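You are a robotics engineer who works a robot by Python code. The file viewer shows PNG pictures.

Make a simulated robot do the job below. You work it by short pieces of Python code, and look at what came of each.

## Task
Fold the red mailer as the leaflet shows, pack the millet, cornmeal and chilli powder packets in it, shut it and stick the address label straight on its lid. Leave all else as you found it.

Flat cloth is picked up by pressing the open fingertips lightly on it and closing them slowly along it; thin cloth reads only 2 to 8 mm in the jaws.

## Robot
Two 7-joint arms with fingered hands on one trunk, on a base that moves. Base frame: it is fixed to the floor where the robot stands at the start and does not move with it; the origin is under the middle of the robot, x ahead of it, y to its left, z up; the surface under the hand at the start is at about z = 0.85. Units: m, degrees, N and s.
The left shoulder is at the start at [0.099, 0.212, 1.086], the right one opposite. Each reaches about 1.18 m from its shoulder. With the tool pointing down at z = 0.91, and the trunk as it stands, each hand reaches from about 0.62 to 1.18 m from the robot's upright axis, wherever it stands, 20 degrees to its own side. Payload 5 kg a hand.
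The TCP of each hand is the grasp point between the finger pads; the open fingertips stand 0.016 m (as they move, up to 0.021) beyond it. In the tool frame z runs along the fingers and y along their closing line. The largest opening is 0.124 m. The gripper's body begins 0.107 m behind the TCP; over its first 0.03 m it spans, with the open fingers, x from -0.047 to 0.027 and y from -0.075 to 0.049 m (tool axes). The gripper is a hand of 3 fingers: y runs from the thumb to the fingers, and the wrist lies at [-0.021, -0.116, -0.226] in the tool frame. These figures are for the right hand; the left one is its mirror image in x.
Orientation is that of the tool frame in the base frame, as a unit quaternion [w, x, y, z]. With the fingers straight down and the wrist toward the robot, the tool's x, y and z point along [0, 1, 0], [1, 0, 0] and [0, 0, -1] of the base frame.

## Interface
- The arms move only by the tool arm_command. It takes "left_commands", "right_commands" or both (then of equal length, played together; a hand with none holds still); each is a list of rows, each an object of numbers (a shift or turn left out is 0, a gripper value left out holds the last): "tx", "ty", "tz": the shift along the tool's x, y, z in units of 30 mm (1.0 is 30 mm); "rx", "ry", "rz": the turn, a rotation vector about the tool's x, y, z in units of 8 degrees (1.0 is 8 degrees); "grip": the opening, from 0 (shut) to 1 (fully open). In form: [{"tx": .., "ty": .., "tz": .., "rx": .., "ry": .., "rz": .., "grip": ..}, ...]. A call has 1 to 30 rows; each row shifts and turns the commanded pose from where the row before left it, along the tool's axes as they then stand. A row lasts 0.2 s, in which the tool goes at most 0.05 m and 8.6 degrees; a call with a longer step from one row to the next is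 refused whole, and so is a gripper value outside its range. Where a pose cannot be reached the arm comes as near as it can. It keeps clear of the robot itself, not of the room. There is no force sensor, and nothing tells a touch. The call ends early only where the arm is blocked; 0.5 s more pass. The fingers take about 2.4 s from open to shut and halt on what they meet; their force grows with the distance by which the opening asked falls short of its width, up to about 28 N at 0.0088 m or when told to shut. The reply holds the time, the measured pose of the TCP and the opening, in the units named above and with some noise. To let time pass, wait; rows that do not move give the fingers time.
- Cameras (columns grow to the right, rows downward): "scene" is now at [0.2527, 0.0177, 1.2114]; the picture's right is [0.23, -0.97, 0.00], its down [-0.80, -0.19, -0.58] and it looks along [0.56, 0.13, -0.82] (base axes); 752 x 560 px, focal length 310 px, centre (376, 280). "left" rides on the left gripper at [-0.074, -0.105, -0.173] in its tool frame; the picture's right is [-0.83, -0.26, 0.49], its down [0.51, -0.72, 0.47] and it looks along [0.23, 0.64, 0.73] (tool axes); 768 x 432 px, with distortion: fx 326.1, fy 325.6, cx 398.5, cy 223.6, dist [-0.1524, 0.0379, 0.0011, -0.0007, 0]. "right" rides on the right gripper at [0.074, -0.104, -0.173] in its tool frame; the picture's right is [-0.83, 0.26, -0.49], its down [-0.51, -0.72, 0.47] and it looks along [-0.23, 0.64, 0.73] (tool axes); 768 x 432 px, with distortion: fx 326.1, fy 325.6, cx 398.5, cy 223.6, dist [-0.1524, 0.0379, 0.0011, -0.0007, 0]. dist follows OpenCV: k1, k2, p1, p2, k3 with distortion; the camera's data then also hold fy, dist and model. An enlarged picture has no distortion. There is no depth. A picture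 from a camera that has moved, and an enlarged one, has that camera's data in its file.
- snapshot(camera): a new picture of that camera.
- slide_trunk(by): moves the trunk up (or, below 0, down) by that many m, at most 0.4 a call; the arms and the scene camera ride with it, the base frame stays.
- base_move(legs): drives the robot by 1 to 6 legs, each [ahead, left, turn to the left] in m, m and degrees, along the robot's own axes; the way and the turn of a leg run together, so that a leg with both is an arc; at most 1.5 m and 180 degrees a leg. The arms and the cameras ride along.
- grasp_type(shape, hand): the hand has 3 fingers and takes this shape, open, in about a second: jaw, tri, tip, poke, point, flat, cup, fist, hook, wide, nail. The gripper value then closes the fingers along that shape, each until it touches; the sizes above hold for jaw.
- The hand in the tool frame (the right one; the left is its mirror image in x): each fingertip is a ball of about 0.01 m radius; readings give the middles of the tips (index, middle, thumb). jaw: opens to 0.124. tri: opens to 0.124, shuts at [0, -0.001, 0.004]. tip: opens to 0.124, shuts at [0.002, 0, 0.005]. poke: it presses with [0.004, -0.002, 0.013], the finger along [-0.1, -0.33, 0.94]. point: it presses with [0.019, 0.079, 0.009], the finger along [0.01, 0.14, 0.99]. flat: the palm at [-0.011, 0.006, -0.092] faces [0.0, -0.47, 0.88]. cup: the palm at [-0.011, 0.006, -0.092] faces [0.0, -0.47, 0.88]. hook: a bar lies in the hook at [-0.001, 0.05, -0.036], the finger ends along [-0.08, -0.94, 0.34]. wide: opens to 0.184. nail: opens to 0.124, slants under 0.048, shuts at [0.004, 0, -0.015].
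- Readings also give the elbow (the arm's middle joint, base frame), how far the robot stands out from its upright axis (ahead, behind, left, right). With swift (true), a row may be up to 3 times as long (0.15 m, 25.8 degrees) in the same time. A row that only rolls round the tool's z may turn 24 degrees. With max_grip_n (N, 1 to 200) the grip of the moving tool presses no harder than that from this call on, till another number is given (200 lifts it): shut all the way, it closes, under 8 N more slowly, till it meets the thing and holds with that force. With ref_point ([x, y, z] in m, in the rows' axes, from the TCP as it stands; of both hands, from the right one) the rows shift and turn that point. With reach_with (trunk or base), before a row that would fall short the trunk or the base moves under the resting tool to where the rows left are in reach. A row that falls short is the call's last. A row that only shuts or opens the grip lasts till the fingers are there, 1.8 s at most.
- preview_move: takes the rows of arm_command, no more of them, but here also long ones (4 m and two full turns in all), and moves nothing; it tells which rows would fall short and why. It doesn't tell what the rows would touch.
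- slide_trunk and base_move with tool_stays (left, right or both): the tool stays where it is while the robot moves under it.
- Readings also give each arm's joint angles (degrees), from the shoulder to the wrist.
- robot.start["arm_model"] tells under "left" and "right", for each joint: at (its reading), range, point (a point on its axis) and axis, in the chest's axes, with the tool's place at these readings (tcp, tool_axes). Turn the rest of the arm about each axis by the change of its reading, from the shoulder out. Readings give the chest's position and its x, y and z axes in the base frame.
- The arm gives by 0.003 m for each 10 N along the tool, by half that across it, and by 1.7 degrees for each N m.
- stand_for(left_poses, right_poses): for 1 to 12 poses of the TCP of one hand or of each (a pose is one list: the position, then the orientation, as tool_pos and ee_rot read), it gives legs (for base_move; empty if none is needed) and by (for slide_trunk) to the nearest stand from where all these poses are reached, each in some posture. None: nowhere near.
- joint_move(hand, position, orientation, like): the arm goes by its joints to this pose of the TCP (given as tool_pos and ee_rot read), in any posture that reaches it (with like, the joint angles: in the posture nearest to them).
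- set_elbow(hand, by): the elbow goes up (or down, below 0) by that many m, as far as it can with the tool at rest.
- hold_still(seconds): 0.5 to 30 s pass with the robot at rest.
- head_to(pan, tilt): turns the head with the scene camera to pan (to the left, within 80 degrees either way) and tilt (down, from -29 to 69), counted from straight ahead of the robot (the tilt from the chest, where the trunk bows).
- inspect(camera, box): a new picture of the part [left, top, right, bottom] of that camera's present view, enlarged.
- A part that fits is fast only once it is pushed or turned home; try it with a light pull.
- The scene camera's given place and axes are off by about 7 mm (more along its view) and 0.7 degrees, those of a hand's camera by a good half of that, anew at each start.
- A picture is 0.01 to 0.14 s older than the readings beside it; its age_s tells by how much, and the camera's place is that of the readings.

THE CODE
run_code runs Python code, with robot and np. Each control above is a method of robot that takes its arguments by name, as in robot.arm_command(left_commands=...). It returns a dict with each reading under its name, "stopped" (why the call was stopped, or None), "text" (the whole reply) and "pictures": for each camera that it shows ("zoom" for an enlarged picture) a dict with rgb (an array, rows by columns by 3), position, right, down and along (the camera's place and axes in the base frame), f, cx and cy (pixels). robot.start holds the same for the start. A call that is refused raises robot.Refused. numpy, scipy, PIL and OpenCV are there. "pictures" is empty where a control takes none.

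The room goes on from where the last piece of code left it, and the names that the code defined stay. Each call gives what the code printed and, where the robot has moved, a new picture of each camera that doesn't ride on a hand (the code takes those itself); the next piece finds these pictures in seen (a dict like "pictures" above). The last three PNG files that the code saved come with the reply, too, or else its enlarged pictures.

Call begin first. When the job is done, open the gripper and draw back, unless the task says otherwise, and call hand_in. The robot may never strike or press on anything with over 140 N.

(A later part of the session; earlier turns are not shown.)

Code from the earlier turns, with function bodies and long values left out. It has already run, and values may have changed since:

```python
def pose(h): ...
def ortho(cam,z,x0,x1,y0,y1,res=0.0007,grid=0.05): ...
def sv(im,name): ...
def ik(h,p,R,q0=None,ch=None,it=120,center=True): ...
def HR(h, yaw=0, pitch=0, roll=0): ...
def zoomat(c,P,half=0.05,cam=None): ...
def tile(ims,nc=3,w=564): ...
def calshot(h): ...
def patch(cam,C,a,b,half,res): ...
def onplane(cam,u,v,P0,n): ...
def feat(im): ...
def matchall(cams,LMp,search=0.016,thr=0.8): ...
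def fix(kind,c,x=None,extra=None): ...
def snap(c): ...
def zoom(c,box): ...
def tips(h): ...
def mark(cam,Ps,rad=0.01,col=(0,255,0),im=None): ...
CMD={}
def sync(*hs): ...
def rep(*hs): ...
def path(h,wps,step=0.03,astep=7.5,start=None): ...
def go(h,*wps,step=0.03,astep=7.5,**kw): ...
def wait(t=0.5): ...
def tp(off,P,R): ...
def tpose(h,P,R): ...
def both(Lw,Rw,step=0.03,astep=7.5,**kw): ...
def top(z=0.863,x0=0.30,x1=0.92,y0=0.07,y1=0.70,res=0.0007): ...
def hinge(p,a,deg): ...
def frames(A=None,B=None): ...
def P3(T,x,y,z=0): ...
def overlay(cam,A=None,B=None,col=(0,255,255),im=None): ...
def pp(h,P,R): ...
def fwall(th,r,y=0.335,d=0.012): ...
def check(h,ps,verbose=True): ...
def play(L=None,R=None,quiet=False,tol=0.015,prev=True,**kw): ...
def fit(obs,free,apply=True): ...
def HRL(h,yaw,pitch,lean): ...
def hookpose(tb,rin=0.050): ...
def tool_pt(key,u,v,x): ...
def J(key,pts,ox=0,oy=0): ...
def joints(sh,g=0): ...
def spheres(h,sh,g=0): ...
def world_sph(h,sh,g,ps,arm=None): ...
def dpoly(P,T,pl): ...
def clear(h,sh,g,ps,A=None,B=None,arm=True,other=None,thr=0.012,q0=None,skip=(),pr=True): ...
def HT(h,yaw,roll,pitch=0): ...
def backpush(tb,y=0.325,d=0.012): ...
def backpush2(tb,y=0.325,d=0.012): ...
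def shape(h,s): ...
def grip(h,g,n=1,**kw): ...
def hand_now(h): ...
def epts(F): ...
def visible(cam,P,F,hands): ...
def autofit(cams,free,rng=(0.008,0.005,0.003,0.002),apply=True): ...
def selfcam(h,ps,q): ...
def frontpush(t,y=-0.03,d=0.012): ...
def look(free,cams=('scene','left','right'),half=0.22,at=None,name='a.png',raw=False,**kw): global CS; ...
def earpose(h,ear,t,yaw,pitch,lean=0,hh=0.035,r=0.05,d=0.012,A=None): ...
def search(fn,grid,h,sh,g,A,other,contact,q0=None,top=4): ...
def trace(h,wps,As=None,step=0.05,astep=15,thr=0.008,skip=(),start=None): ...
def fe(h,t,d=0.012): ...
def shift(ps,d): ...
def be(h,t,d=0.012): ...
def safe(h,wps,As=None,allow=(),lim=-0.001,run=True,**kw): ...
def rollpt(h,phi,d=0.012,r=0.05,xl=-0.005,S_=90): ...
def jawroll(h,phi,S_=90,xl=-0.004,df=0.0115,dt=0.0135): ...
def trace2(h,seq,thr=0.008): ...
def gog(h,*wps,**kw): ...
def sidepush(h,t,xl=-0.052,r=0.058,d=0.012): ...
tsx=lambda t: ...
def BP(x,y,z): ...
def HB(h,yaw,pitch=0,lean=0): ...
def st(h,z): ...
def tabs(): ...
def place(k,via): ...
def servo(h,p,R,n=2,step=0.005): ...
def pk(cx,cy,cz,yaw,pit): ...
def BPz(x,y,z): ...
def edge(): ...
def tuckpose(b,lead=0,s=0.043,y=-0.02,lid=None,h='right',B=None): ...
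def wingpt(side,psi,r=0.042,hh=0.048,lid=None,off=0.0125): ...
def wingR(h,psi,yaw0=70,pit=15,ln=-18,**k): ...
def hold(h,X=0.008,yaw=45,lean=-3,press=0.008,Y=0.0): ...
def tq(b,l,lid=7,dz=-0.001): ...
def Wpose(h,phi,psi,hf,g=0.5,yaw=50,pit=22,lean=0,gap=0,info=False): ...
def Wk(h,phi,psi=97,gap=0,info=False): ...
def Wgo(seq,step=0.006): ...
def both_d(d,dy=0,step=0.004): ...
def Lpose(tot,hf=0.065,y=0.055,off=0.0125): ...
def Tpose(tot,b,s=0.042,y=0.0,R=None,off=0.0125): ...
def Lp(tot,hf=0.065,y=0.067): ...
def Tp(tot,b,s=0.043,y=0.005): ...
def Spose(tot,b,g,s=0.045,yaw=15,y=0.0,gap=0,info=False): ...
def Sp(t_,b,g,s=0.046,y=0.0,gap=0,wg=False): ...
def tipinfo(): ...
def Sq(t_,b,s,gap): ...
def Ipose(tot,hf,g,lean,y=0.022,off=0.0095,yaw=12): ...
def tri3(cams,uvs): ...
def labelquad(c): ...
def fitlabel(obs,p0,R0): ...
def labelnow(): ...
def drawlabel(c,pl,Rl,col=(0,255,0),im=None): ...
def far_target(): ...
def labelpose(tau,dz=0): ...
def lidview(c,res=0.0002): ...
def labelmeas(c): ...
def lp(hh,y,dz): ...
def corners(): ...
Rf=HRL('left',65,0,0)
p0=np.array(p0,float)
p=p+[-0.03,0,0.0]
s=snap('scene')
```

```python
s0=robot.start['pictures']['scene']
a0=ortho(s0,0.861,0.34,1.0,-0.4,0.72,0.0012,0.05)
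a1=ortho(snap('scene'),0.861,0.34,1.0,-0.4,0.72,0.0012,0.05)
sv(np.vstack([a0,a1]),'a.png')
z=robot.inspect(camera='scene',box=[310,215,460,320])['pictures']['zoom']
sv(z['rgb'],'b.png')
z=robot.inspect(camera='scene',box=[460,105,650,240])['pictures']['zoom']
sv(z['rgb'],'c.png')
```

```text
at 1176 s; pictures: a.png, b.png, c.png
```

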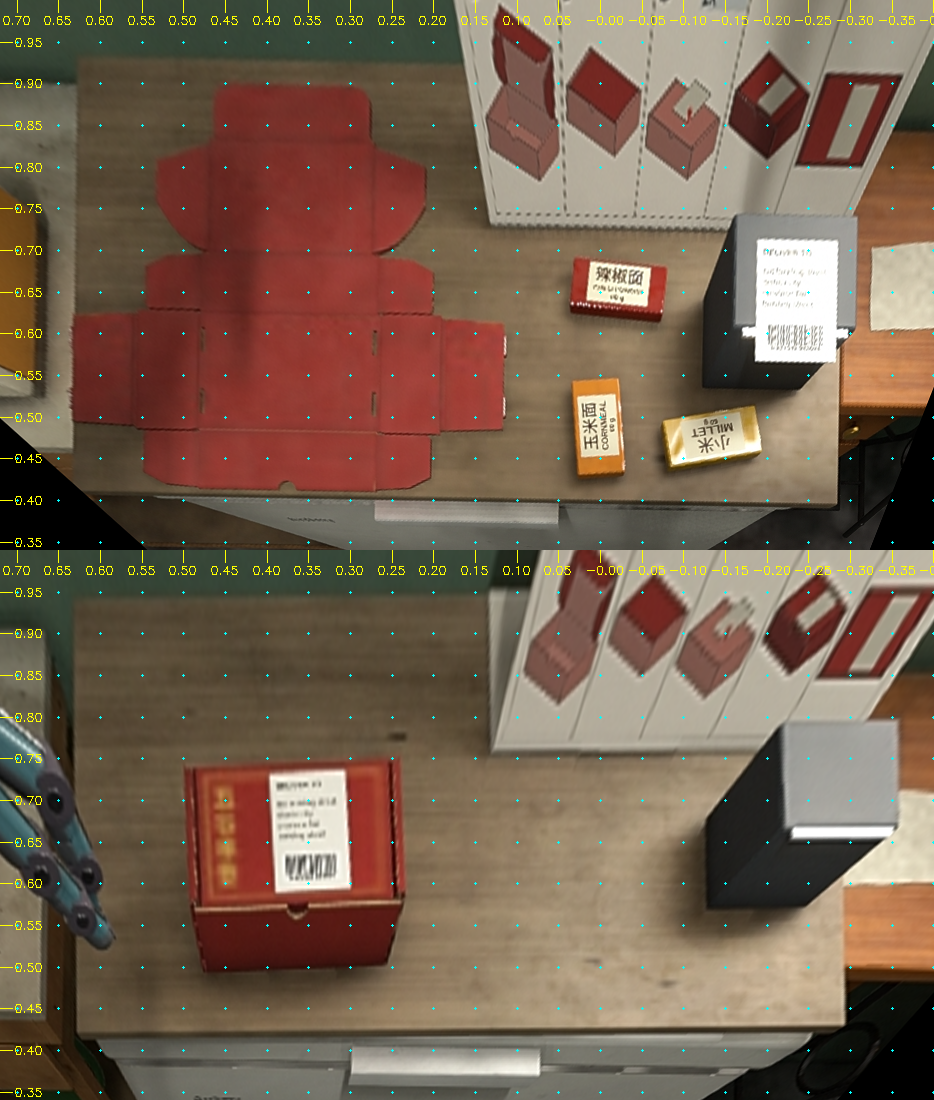

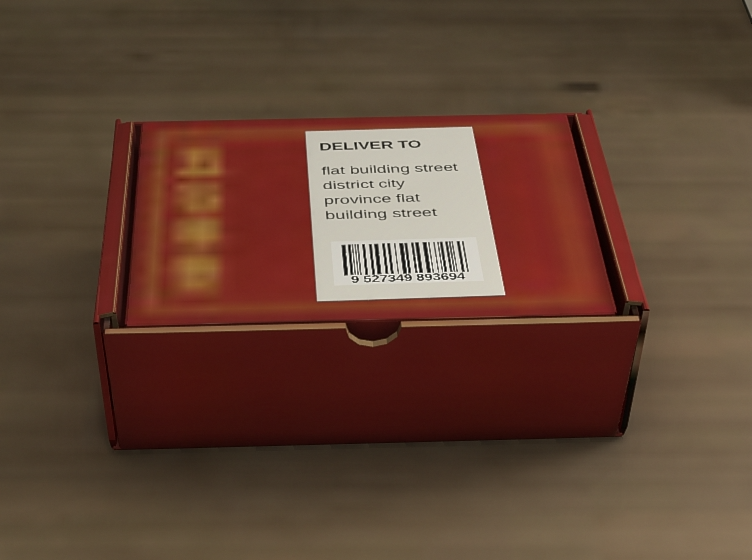

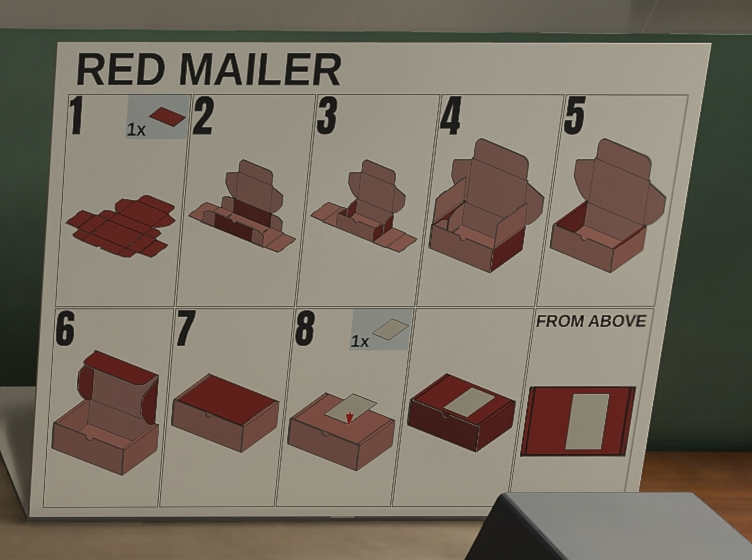

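Request:
hand_in()

```text
Handed in.
```

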